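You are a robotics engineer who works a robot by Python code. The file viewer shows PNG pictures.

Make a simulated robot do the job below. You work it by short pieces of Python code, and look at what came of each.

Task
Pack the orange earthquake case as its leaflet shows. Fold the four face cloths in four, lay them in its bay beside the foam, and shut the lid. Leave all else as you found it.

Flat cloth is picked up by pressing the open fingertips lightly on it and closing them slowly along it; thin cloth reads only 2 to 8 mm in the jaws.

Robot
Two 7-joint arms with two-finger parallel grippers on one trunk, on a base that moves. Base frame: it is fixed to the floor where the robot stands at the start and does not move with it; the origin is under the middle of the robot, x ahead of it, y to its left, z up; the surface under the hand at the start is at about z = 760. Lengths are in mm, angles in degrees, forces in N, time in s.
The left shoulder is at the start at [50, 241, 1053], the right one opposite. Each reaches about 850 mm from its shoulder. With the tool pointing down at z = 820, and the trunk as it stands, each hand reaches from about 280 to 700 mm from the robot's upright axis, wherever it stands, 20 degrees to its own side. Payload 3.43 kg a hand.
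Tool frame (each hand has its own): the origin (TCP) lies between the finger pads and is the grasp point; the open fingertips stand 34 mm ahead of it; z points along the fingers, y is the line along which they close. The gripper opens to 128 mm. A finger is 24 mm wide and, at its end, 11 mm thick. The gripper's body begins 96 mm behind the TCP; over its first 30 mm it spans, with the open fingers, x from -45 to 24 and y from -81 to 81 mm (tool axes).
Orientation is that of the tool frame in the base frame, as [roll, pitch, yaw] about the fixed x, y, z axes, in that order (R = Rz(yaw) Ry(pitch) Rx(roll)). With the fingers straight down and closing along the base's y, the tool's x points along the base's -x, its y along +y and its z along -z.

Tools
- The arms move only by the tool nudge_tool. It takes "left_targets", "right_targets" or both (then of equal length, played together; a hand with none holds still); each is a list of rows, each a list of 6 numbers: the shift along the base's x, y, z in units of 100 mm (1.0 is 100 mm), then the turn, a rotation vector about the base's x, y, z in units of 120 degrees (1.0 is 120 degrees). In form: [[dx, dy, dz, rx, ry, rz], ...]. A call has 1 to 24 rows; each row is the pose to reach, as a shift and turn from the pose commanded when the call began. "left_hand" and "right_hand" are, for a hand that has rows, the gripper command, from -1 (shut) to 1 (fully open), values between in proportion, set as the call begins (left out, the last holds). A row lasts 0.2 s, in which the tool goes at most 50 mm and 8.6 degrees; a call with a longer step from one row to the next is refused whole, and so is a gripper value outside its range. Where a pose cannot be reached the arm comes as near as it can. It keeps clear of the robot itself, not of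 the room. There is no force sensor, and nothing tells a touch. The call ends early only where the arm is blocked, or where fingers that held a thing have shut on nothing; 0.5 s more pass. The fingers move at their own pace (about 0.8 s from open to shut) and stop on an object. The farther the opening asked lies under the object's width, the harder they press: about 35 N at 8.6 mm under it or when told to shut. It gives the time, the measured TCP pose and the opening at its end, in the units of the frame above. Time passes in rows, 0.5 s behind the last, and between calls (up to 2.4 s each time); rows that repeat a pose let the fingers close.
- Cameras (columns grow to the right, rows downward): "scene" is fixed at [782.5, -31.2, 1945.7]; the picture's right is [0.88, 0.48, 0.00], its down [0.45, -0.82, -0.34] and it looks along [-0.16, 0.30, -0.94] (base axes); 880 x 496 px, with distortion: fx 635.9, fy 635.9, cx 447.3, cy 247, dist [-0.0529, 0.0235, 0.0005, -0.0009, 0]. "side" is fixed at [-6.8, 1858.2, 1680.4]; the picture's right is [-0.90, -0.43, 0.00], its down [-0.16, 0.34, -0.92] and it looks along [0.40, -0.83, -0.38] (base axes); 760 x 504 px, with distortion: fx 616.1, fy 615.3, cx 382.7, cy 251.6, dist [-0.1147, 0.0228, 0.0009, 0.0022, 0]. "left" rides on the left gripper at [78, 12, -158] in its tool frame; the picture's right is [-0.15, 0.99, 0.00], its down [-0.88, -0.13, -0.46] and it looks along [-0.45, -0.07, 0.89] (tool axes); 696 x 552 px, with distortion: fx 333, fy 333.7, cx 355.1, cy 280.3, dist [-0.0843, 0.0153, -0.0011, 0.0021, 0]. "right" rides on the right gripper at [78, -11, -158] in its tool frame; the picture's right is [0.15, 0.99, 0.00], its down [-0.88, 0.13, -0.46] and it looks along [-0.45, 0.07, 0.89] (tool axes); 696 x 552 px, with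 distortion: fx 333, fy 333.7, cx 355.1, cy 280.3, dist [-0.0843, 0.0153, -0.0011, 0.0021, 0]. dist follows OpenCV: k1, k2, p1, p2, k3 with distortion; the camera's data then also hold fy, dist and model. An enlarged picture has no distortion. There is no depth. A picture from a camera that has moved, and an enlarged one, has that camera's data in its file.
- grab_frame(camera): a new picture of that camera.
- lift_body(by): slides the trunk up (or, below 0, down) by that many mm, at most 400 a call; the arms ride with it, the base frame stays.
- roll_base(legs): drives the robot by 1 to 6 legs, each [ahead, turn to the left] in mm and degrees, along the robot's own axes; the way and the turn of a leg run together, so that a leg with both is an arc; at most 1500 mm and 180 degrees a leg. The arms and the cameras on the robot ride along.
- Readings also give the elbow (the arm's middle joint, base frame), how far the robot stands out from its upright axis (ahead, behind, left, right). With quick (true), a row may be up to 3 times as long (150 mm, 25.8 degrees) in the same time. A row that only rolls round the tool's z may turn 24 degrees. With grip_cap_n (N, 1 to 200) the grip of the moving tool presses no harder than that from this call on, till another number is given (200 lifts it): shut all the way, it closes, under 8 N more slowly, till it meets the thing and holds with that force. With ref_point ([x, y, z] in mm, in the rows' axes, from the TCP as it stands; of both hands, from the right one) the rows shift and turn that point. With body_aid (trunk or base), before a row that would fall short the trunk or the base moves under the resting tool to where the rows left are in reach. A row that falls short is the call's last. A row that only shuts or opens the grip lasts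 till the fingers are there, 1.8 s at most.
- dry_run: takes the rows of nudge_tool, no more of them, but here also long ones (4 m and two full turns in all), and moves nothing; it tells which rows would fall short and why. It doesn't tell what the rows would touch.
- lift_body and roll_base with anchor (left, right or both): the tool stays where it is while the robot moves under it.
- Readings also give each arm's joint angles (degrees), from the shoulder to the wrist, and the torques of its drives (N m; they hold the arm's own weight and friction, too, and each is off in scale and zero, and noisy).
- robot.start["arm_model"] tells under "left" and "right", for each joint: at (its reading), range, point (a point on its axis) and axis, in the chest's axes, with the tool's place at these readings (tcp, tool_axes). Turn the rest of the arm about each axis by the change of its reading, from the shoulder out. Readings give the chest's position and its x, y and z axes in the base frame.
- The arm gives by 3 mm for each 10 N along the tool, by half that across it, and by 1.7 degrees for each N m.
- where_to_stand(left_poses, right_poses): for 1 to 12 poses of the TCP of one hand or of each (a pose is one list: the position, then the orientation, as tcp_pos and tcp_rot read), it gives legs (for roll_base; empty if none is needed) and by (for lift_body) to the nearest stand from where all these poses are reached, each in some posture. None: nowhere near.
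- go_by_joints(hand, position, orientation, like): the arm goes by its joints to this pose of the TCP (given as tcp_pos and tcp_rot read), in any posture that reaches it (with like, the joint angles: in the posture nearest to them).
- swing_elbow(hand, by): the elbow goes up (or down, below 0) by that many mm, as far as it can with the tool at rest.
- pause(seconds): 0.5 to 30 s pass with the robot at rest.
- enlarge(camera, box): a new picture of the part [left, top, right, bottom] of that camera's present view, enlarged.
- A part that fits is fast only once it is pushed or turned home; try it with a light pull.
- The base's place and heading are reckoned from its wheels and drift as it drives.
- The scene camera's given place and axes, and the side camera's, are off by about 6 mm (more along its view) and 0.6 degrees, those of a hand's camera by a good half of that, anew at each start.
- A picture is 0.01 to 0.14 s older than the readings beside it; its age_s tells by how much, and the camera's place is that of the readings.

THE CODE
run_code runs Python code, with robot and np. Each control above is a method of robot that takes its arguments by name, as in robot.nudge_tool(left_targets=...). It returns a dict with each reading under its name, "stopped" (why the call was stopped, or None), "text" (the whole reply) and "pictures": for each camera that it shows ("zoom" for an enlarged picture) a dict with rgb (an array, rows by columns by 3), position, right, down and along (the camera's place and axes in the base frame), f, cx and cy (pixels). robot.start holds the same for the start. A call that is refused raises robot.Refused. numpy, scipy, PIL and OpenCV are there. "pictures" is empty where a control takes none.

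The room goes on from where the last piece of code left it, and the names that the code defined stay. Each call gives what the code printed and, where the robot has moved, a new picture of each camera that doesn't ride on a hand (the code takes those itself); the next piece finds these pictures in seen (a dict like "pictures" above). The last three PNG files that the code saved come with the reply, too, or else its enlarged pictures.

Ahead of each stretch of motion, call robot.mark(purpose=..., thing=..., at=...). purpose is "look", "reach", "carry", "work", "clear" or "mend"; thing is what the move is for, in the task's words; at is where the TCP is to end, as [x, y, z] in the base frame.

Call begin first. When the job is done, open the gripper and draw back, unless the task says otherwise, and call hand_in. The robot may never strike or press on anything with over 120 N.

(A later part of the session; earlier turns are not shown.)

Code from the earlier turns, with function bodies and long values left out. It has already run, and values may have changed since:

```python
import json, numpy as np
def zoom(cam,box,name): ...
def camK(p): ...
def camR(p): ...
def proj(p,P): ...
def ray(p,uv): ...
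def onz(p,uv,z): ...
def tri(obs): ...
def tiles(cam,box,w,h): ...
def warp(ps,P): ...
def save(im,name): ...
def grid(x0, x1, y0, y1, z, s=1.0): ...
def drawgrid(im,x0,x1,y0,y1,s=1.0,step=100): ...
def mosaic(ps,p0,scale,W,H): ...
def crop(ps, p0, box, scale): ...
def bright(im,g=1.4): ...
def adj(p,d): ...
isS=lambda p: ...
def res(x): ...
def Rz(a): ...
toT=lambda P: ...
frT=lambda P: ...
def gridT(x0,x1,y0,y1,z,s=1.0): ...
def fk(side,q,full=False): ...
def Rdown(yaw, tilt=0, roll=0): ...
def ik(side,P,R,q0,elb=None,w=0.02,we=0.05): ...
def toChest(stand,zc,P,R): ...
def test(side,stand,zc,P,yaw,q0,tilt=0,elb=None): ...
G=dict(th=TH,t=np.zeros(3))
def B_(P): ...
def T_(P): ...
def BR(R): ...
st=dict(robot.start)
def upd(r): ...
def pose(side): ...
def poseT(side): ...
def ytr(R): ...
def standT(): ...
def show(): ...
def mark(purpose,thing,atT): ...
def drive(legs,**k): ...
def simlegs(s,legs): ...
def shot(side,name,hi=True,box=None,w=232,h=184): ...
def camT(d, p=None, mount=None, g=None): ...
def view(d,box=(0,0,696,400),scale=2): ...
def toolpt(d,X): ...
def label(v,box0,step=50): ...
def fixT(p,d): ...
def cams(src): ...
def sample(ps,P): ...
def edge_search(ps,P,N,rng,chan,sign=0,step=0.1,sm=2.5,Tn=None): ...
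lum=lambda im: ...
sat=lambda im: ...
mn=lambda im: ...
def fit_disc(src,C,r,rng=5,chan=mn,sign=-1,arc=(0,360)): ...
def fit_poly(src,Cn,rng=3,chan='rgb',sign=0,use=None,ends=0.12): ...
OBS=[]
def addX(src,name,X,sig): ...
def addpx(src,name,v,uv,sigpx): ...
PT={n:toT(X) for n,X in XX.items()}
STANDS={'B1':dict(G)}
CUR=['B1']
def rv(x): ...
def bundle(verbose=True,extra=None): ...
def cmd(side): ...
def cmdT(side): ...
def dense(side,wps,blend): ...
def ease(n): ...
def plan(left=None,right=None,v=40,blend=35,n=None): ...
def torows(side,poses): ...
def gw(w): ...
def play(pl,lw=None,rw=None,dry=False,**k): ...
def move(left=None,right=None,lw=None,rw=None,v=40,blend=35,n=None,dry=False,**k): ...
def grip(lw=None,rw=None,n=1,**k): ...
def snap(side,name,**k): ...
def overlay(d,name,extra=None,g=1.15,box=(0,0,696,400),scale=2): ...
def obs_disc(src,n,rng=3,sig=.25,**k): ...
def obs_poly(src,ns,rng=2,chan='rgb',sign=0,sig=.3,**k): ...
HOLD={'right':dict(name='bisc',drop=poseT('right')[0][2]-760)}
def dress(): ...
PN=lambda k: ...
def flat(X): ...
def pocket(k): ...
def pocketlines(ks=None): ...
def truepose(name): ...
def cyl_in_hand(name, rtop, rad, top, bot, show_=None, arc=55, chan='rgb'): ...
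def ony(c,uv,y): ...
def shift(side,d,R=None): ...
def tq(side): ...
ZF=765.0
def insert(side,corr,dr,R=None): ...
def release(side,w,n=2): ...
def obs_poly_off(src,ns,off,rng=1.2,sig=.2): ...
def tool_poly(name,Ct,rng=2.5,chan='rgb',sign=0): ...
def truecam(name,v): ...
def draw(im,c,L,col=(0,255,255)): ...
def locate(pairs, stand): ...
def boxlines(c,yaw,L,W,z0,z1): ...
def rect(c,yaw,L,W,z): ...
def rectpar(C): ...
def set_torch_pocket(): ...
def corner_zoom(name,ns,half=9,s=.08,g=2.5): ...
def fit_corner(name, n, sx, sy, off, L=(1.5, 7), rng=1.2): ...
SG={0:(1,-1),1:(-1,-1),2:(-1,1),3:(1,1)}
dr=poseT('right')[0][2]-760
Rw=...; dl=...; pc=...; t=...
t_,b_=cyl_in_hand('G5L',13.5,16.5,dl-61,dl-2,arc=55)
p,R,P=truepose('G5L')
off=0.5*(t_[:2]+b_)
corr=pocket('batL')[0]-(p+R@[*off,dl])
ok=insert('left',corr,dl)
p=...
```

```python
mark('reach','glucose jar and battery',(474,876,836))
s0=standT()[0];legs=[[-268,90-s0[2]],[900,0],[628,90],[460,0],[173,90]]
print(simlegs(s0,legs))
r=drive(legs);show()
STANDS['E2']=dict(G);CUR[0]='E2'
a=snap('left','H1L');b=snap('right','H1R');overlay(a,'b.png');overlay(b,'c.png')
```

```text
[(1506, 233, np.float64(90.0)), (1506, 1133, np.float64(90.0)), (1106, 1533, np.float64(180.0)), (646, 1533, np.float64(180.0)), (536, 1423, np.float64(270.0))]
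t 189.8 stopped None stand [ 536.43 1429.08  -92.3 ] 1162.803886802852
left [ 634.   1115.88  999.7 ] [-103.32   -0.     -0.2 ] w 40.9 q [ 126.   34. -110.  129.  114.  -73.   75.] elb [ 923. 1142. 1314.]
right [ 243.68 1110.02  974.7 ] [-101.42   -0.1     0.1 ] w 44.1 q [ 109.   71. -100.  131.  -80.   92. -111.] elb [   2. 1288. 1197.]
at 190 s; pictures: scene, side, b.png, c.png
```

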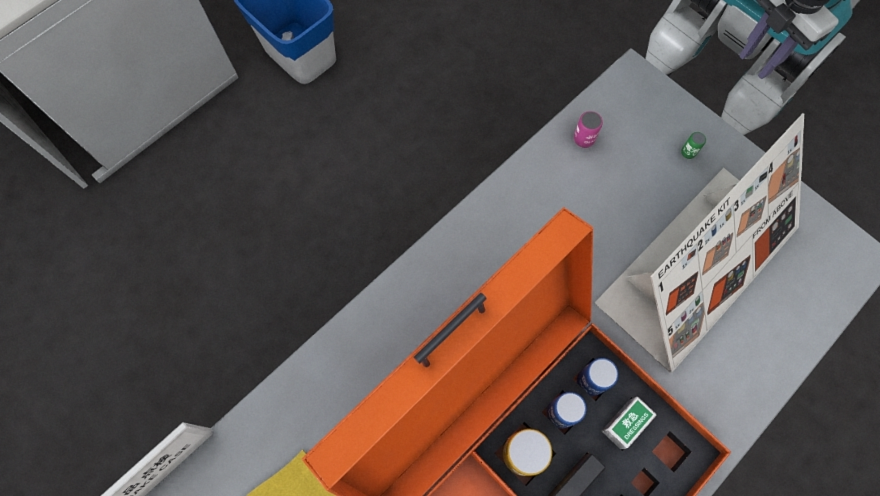

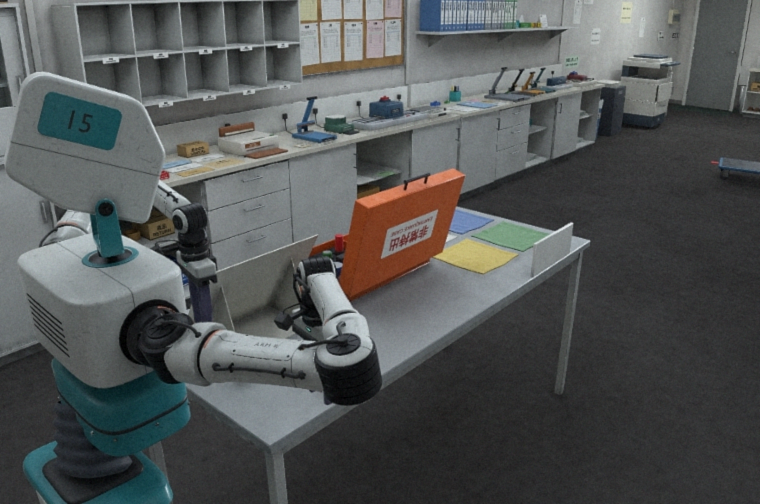

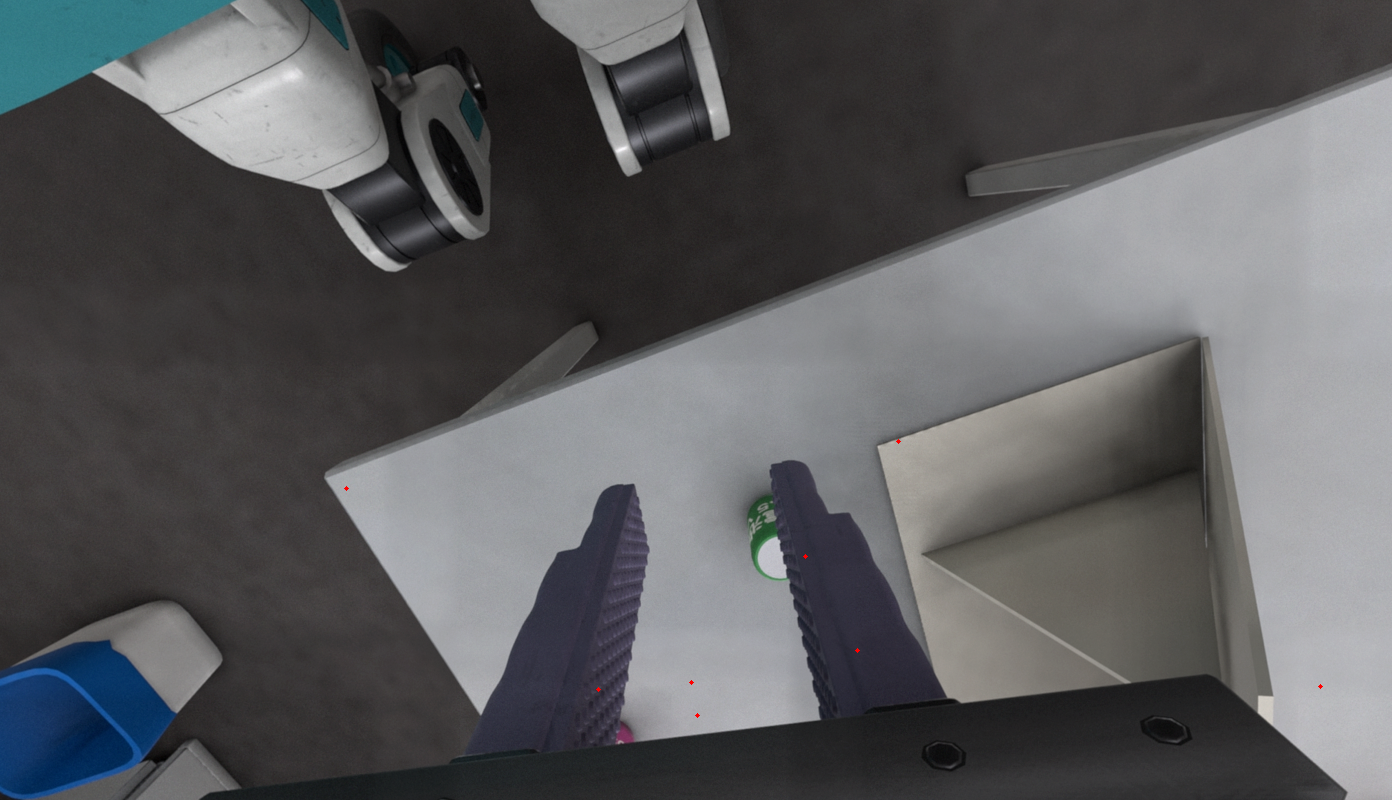

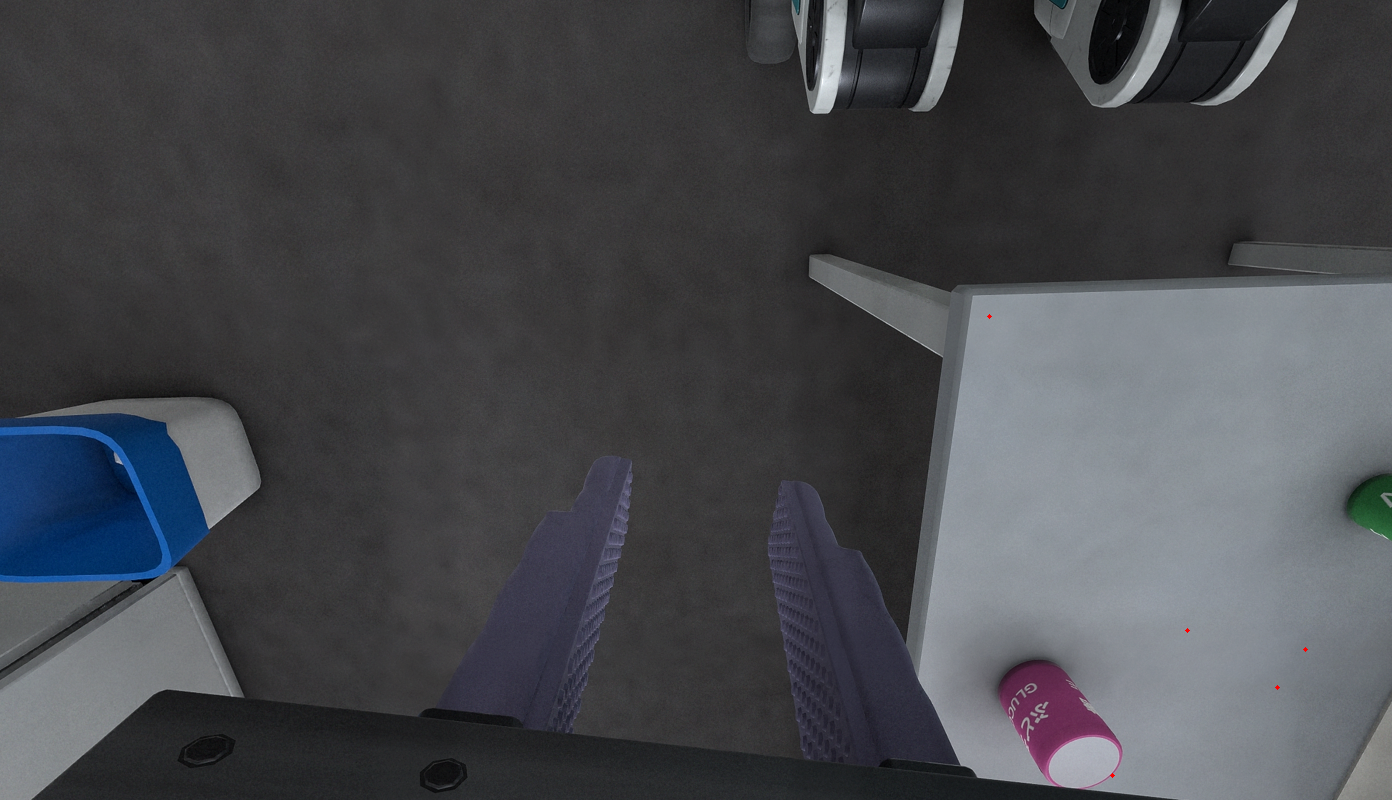

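```python
locate([('H1L',(877,446),'leafBase'),('H1L',(325,475),'tabBR'),('H1L',(775,557),'bat2'),('H1R',(1083,761),'gluc'),('H1R',(963,289),'tabBR')],'E2');show()
g_=PT['gluc'];b2=PT['bat2']
Rw=[((440,910,950),Rdown(-100)),((g_[0],g_[1],905),Rdown(-100))]
Lw=[((b2[0],b2[1]+15,930),Rdown(-110)),((b2[0],b2[1],895),Rdown(-110))]
t=move(Lw,Rw,dry=True)
if 'every row' in t:
    move(Lw,Rw,lw=56,rw=70);show()
    a=snap('left','H2L');b=snap('right','H2R');overlay(a,'a.png');overlay(b,'b.png')
    CL=fit_disc('H2L',b2,13.5,5);CR=fit_disc('H2R',g_,20.5,5);print(CL,b2,CR,g_)
```

```text
turn 1.92 shift [14.19 -9.3 ] res [1.57 4.25 1.34 1.08 4.37]
t 189.8 stopped None stand [ 537.87 1420.26  -90.39] 1162.803886802852
left [ 645.86 1110.51  999.7 ] [-101.4   -0.    -0.2] w 40.9 q [ 126.   34. -110.  129.  114.  -73.   75.] elb [ 934. 1147. 1314.]
right [ 255.96 1091.59  974.7 ] [-99.5  -0.1   0.1] w 44.1 q [ 109.   71. -100.  131.  -80.   92. -111.] elb [   9. 1261. 1197.]
dry 10 every row is in reach
t 192.2 stopped None stand [ 537.85 1420.04  -90.37] 1163.003886802852
left [ 653.64 1012.76  894.9 ] [-110.    -0.2    0.1] w 56.0 q [ 110.   30. -119.  111.  100.  -67.   55.] elb [ 915. 1102. 1247.]
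right [475.35 877.24 904.5 ] [-100.1   -0.1   -0.1] w 70.0 q [  94.   13. -101.   68.  -83.   82. -115.] elb [ 245. 1065. 1179.]
(array([ 655.48, 1011.95,  820.2 ]), np.float64(13.516914006912833), 0.01281456470622011) [ 654.06 1012.65  820.2 ] (array([476.11, 875.64, 832.99]), np.float64(20.43536919711379), 0.01731380319256992) [475.18 877.21 832.99]
at 192 s; pictures: scene, side, a.png, b.png
```

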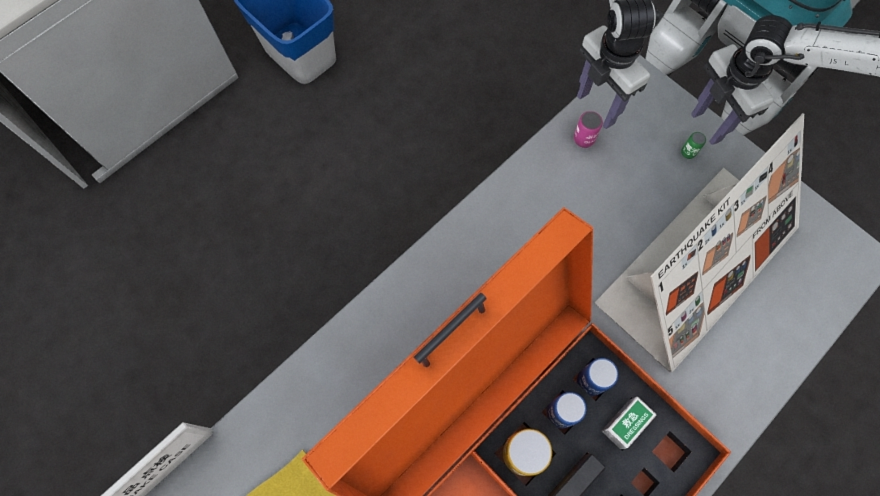

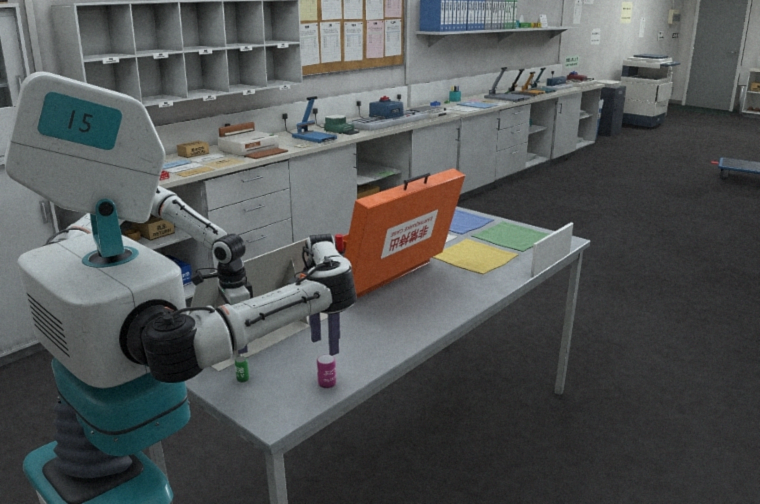

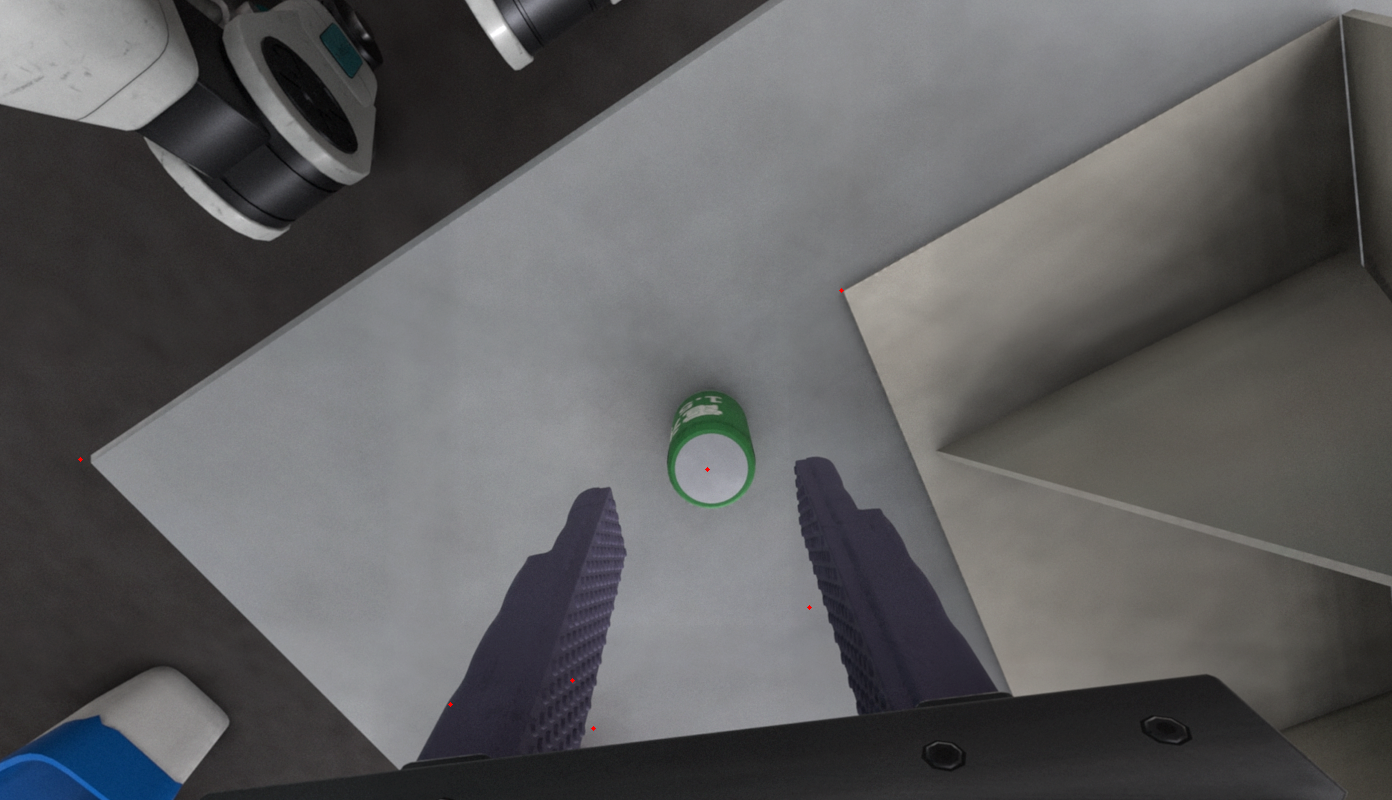

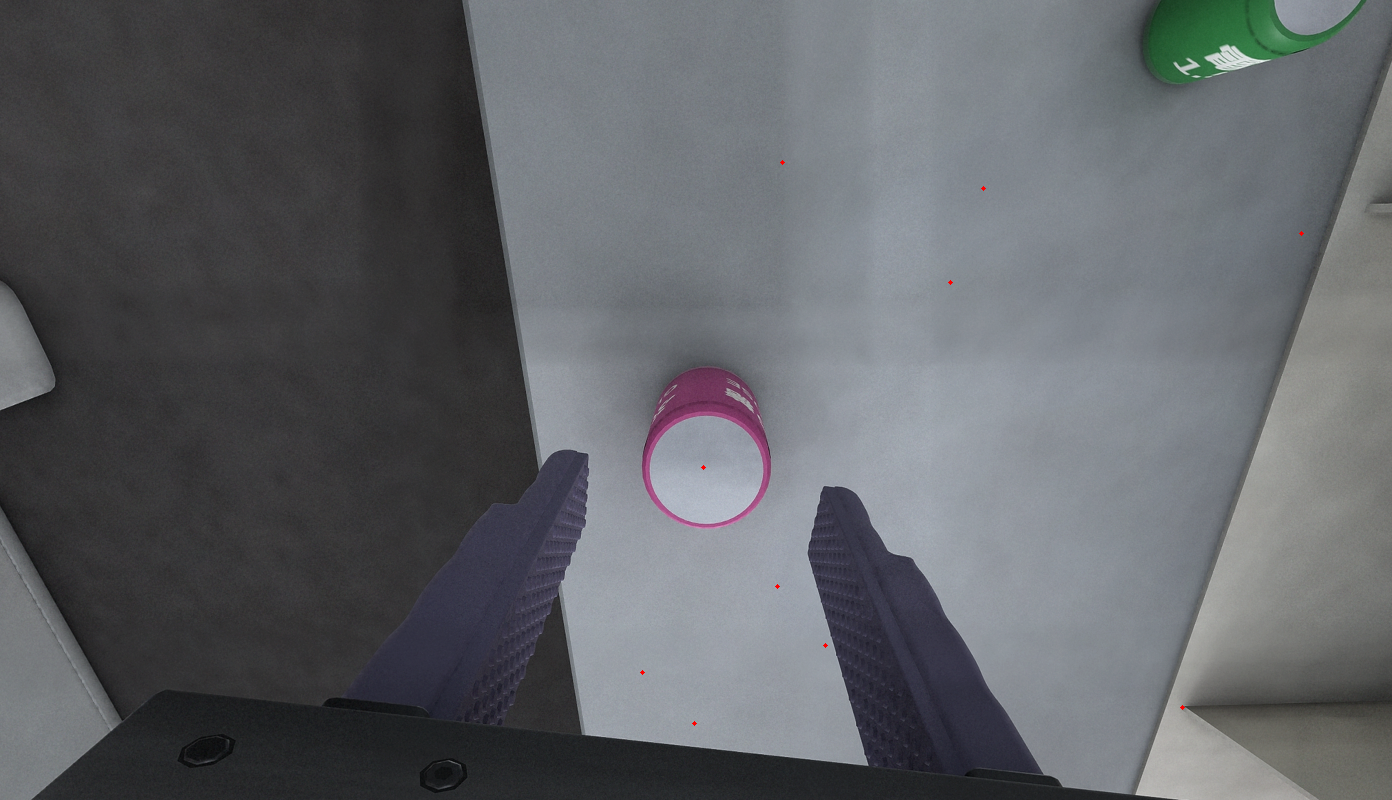

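```python
move([((CL[0][0],CL[0][1],833),None)],[((CR[0][0],CR[0][1],836),None)],v=28);grip(lw=0,rw=0);print(st['left_grip_width'],st['right_grip_width'])
dl=poseT('left')[0][2]-760;dr=poseT('right')[0][2]-760;HOLD=dict(left=dict(name='bat2',drop=dl),right=dict(name='gluc',drop=dr))
assert 29<st['left_grip_width']<36 and 43<st['right_grip_width']<50
mark('carry','glucose jar and battery',(1004,497,840))
move([((CL[0][0]-2,CL[0][1]+4,900),None),((665,1100,985),Rdown(-105))],[((CR[0][0]-2,CR[0][1]+2,900),None),((330,1075,985),Rdown(-100))]);show()
s0=standT()[0];legs=[[-145*np.pi/2,-s0[2]],[690,0],[430*np.pi/2,-90],[560,0],[180*np.pi/2,-90]]
print(simlegs(s0,legs))
r=drive(legs);show()
STANDS['F3']=dict(G);CUR[0]='F3'
a=snap('left','J1L');b=snap('right','J1R');overlay(a,'a.png');overlay(b,'b.png',None,1.4)
```

```text
32.0 45.7
t 197.3 stopped None stand [ 538.05 1419.8   -90.37] 1162.303886802852
left [ 665.35 1100.4   985.  ] [-105.    -0.1    0.1] w 32.0 q [ 124.   37. -112.  129.  111.  -74.   69.] elb [ 952. 1149. 1299.]
right [ 329.97 1074.67  984.8 ] [-100.1   -0.1   -0.1] w 45.7 q [109.  55. -99. 128. -77.  89. -99.] elb [  52. 1189. 1222.]
[(394, 1565, np.float64(0.0)), (1084, 1565, np.float64(0.0)), (1514, 1135, np.float64(-90.0)), (1514, 575, np.float64(-90.0)), (1334, 395, np.float64(-180.0))]
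t 215.6 stopped None stand [1327.36  387.87  180.03] 1162.303886802852
left [1008.35  258.14  984.3 ] [165.4  -0.    0.1] w 32.0 q [ 124.   38. -112.  129.  110.  -74.   69.] elb [1059.  -27. 1298.]
right [981.06 593.14 984.9 ] [170.3   0.2   0. ] w 45.7 q [109.  55. -98. 128. -78.  89. -98.] elb [1094.  872. 1221.]
at 216 s; pictures: scene, side, a.png, b.png
```

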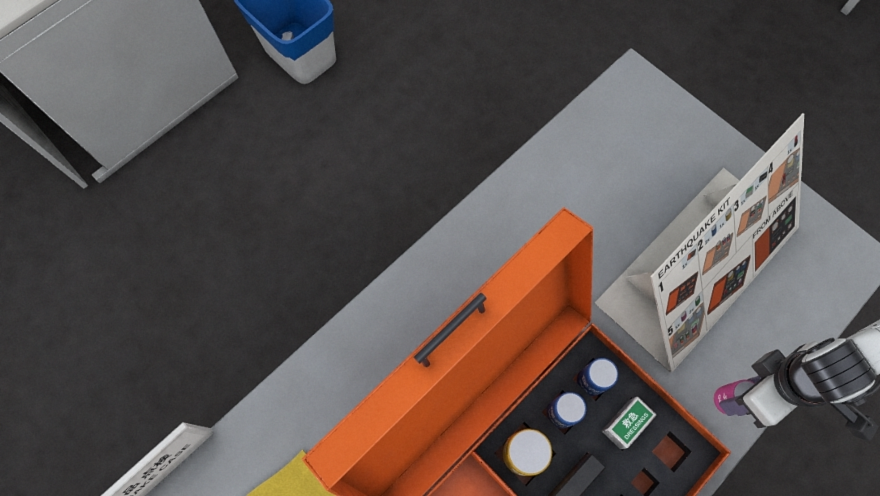

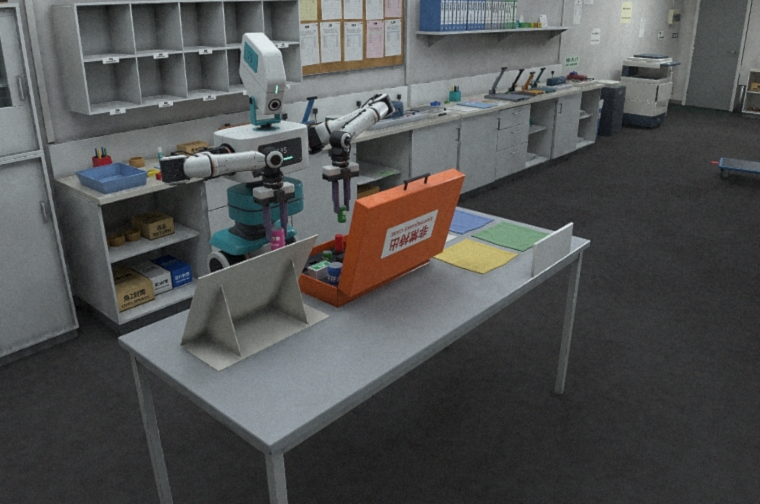

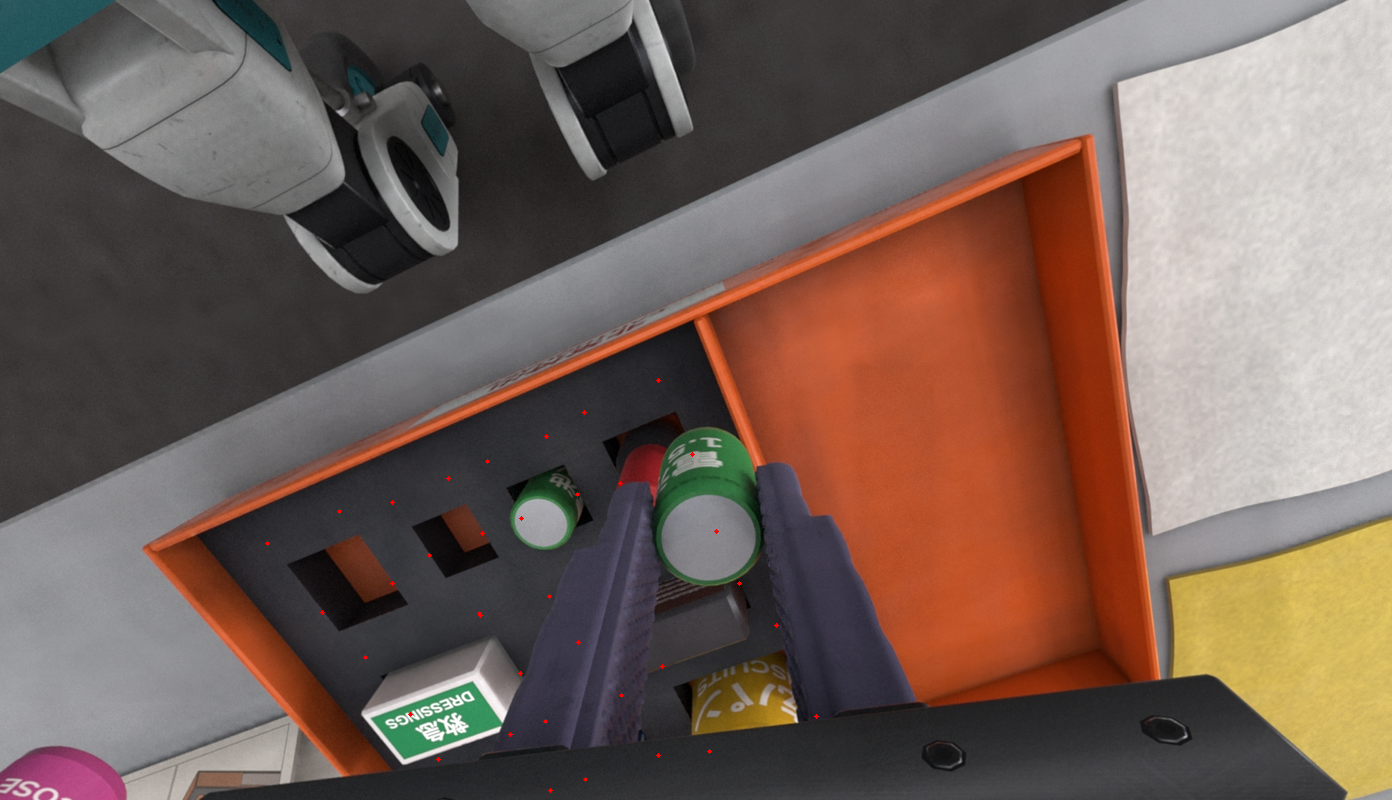

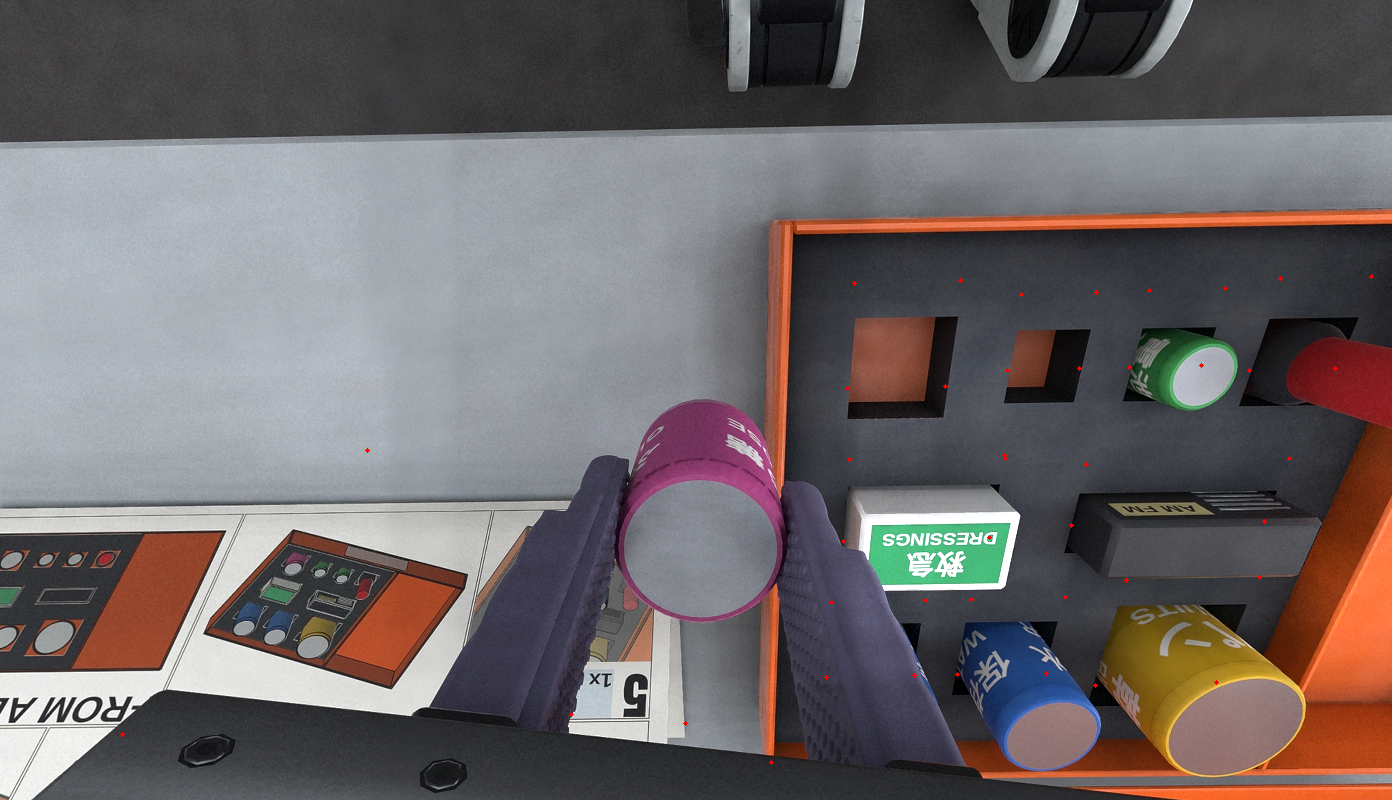

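```python
locate([('J1L',(287,566),'pgluc1'),('J1L',(359,534),'pgluc2'),('J1L',(408,604),'pgluc3'),('J1L',(339,630),'pgluc0'),('J1L',(412,527),'pbatR1'),('J1L',(498,556),'pbatR3'),('J1R',(855,318),'pgluc1'),('J1R',(958,316),'pgluc2'),('J1R',(847,419),'pgluc0'),('J1R',(1091,329),'pbatR2'),('J1R',(1004,403),'pbatR0'),('J1R',(1358,317),'ptorch2'),('J1R',(1246,604),'pbisc2')],'F3')
for s_ in('J1L','J1R'):
    for k in['batR','gluc']: obs_poly(s_,PN('p'+k),1.5,sig=.25)
bundle(False,flat);set_torch_pocket()
pc=pocket('gluc')[0]
Rw=[((pc[0],pc[1]+8,935),Rdown(165)),((pc[0],pc[1],915),Rdown(165)),((pc[0],pc[1],798+dr+10),None)]
t=move(right=Rw,dry=True,blend=18)
if 'every row' in t:
    mark('carry','glucose jar',(pc[0],pc[1],ZF+dr))
    move(right=Rw,blend=18,v=35);show()
    b=snap('right','J2R');overlay(b,'b.png',pocketlines(['batL','batR','gluc']),1.5)
```

```text
turn 0.68 shift [16.53  1.04] res [1.12 0.3  0.46 0.83 0.36 1.02 0.18 0.18 0.42 0.3  0.39 0.11 0.58]
J1L pbatR0 [[0.3, 0.1], [0.2, 0.0], [0.4, -0.1], [0.4, 0.2]] [0.03, 0.04, 0.04, 0.03]
J1L pgluc0 [[0.3, 0.2], [0.1, 0.0], [0.3, 0.0], [0.4, 0.3]] [0.04, 0.05, 0.05, 0.05]
J1R pbatR0 [[-0.1, 0.0], [0.0, 0.1], [-0.1, 0.1], [-0.1, -0.0]] [0.02, 0.02, 0.02, 0.01]
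J1R pgluc0 [[-0.2, -0.0], [-0.0, 0.1], [-0.1, 0.1], [-0.2, -0.0]] [0.03, 0.02, 0.03, 0.05]
dry 5 every row is in reach
t 217.2 stopped None stand [1344.13  392.75  180.68] 1162.195425960965
left [1026.7   259.46  984.4 ] [166.06  -0.     0.1 ] w 32.0 q [ 124.   38. -112.  129.  110.  -74.   69.] elb [1081.  -25. 1298.]
right [1004.61  496.32  883.8 ] [165.16  -0.1   -0.1 ] w 45.7 q [  96.   34. -106.  124.  -92.   77.  -75.] elb [1023.  788. 1187.]
at 217 s; pictures: scene, side, b.png
```

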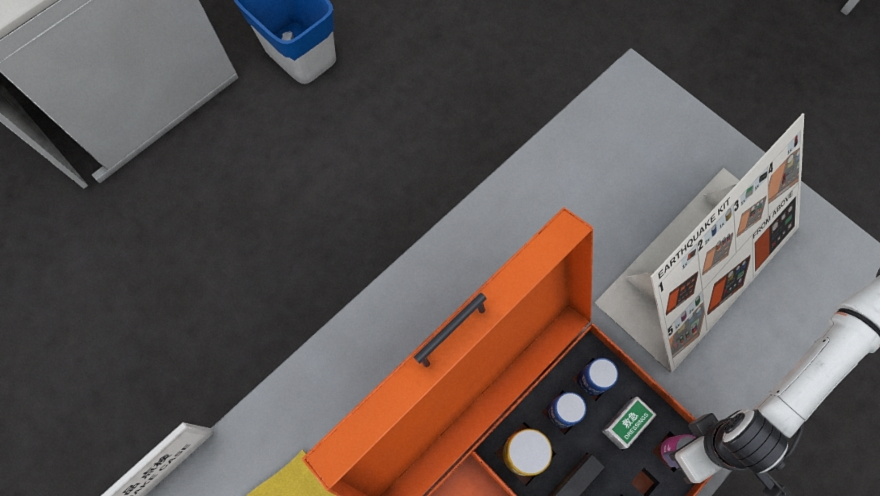

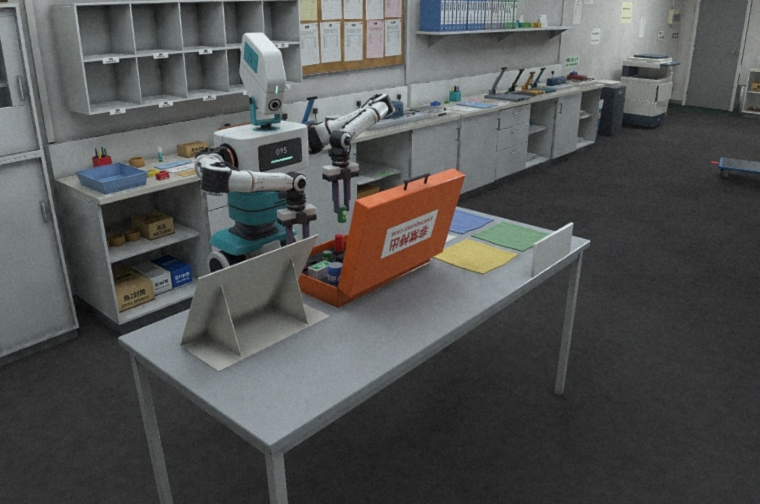

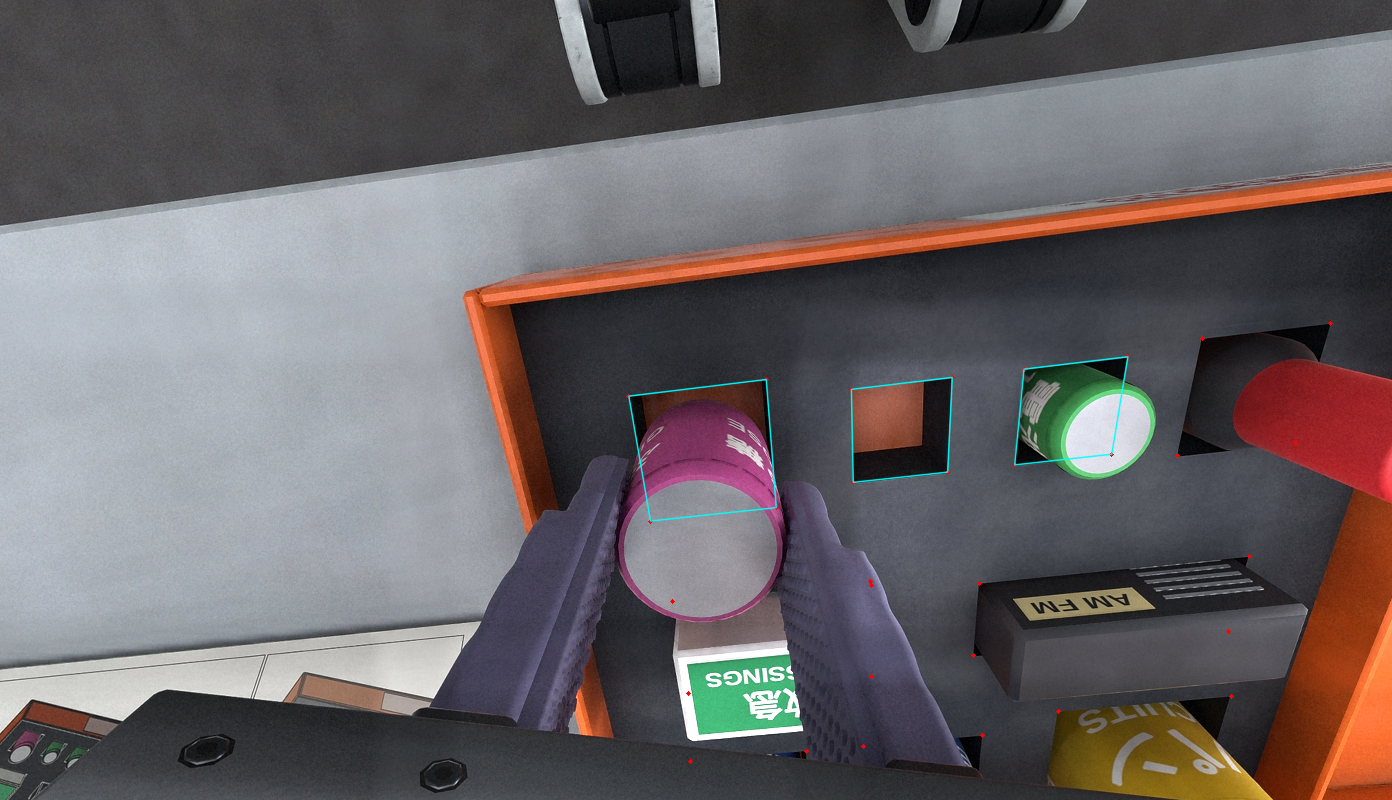

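```python
obs_poly('J2R',PN('pbatR'),1.3,sig=.2)
for n in('pgluc1','pbatL2','ptorch1','ptorch0'): fit_corner('J2R',n,*SG[int(n[-1])],np.zeros(3),L=(1.5,6))
OBS[:]=[o for o in OBS if not o[1].startswith('ptorch')]
bundle(False,flat);set_torch_pocket()
t_,b_=cyl_in_hand('J2R',20.5,23.5,dr-74,dr-2,arc=50)
p,R,P=truepose('J2R');off=0.5*(t_[:2]+b_)*[1,.6];corr=pocket('gluc')[0]-(p+R@[*off,dr]);print(p,ytr(R),corr)
assert np.linalg.norm(corr[:2])<2.5
ok=insert('right',corr,dr)
if ok:
    p=poseT('right')[0]
    mark('clear','glucose jar',(990,660,975));release('right',57)
    pc=pocket('batR')[0]
    move(right=[((p[0],p[1],905),None)],n=3)
    Rw=[((1000,570,950),Rdown(145)),((990,670,975),Rdown(105))]
    Lw=[((1018,310,980),Rdown(160)),((pc[0],pc[1]-10,950),Rdown(150)),((pc[0],pc[1],925),Rdown(150)),((pc[0],pc[1],798+dl+10),None)]
    pl=plan(Lw,Rw,blend=18);print(min(np.linalg.norm(l[0]-r[0]) for l,r in zip(pl['left'],pl['right'])))
    t=play(pl,dry=True)
    if 'every row' in t:
        mark('carry','battery',(pc[0],pc[1],ZF+dl))
        play(pl);show()
        a=snap('left','J3L');overlay(a,'a.png',pocketlines(['torch','batL','batR','gluc']),1.4)
```

```text
J2R pbatR0 [[-0.4, 0.1], [-0.3, 0.1], [-0.4, 0.1], [-0.4, 0.0]] [0.02, 0.02, 0.01, 0.01]
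J2R pgluc1 [-0.28  0.06] sd 0.02 0.02
J2R pbatL2 [-0.36  0.16] sd 0.01 0.01
J2R ptorch1 [-0.27  0.09] sd 0.01 0.01
J2R ptorch0 [-0.31  0.13] sd 0.01 0.01
top [ 0.47 -0.84  1.91] r 20.26 e 0.02 bottom [ 0.01 -0.77] e 0.06
[1004.86  496.28  883.83] [165.18  -0.12  -0.1 ] [-0.51 -0.12 -9.93]
entry [-0.11  0.65 -0.1 ] [15.05 -2.01  7.8   0.59 -0.22 -0.12  0.06]
floor [-0.25  0.16  0.9 ] bottom at 764.9022350217276 [14.38 -1.37  6.61  0.92 -0.35 -0.36  0.  ]
214.2899240064745
dry 9 every row is in reach
t 223.5 stopped None stand [1344.31  392.78  180.69] 1162.3061218245796
left [1005.11  423.63  880.61] [150.17  -0.     0.  ] w 32.0 q [ 107.    2. -114.  105.  102.  -64.   66.] elb [ 998.  153. 1246.]
right [990.35 670.38 974.91] [104.97  -0.3   -0.1 ] w 56.9 q [ 110.   69. -103.  127.  -80.   91.  -47.] elb [1166.  915. 1203.]
at 223 s; pictures: scene, side, a.png
```

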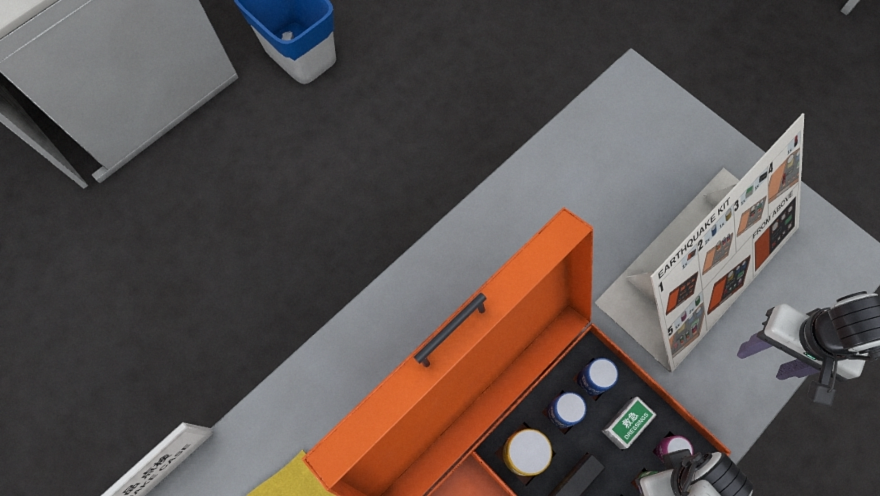

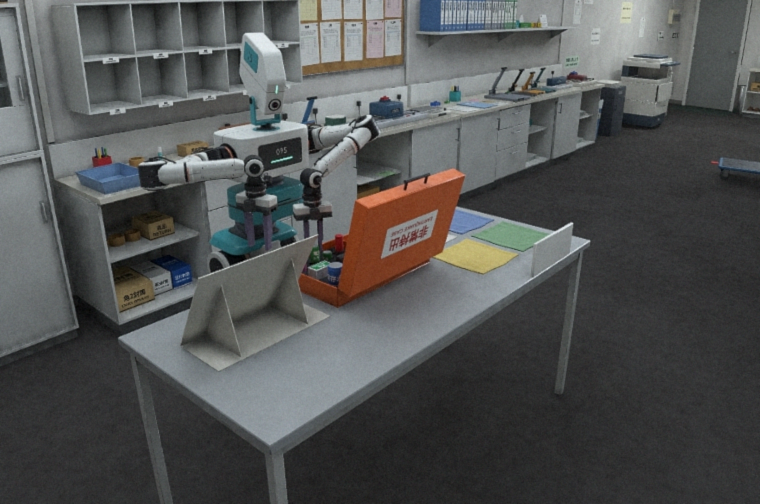

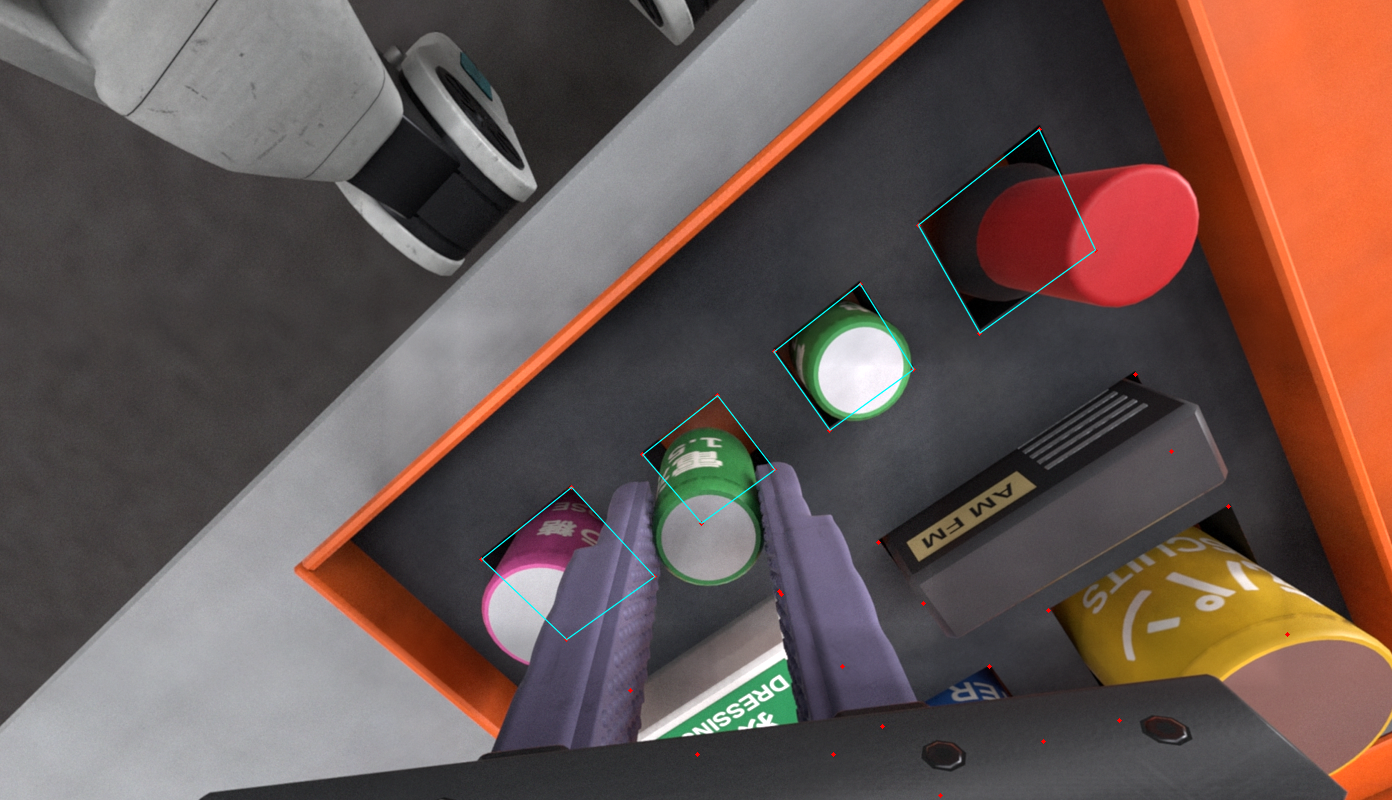

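```python
for n in('pbatR1','pbatR2','pbatL1','pbatL2','pgluc2','pbatL0'): fit_corner('J3L',n,*SG[int(n[-1])],np.array([.6,0,0]),L=(1.5,6))
bundle(False,flat);set_torch_pocket()
t_,b_=cyl_in_hand('J3L',13.5,16.5,dl-61,dl-2,arc=55)
p,R,P=truepose('J3L');off=0.5*(t_[:2]+b_);corr=pocket('batR')[0]-(p+R@[*off,dl]);print(p,ytr(R),corr)
assert np.linalg.norm(corr[:2])<2.5
ok=insert('left',corr,dl)
if ok:
    p=poseT('left')[0]
    mark('clear','battery',(980,230,1000));release('left',40)
    move(left=[((p[0],p[1],935),None),((995,360,975),Rdown(130)),((980,230,1000),Rdown(95))],blend=20);show()
    a=snap('left','J4L');overlay(a,'a.png',None,1.2)
    z=robot.enlarge(camera='scene',box=[470,330,740,496])['pictures']['zoom'];save(bright(z['rgb'],1.4),'b.png')
```

```text
J3L pbatR1 [ 0.94 -0.35] sd 0.01 0.02
J3L pbatR2 [ 1.   -0.36] sd 0.05 0.02
J3L pbatL1 [ 1.02 -0.36] sd 0.01 0.01
J3L pbatL2 [ 0.98 -0.38] sd 0.03 0.02
J3L pgluc2 [ 0.83 -0.11] sd 0.04 0.01
J3L pbatL0 [ 0.97 -0.51] sd 0.30 0.02
top [ 0.67 -0.53 12.  ] r 13.45 e 0.01 bottom [-2.55  1.55] e 0.79
[1004.25  424.    880.59] [150.13   0.04   0.02] [ 1.82 -0.4  -9.59]
entry [-0.02  0.4   0.17] [12.09  0.79  5.54 -1.57 -0.04  0.11 -0.01]
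floor [0.2  0.38 0.87] bottom at 764.8706381600336 [11.42  0.3   4.86 -1.36 -0.18  0.13  0.  ]
t 228.9 stopped None stand [1344.23  392.61  180.66] 1162.374524962886
left [980.47 229.88 999.77] [95.04  0.3  -0.2 ] w 40.0 q [ 116.   44. -104.  121.  108.  -84.  -12.] elb [1084.  -52. 1261.]
right [990.11 670.07 974.97] [105.04  -0.2   -0.1 ] w 56.9 q [ 110.   69. -103.  127.  -80.   91.  -47.] elb [1165.  915. 1203.]
at 229 s; pictures: scene, side, a.png, b.png
```

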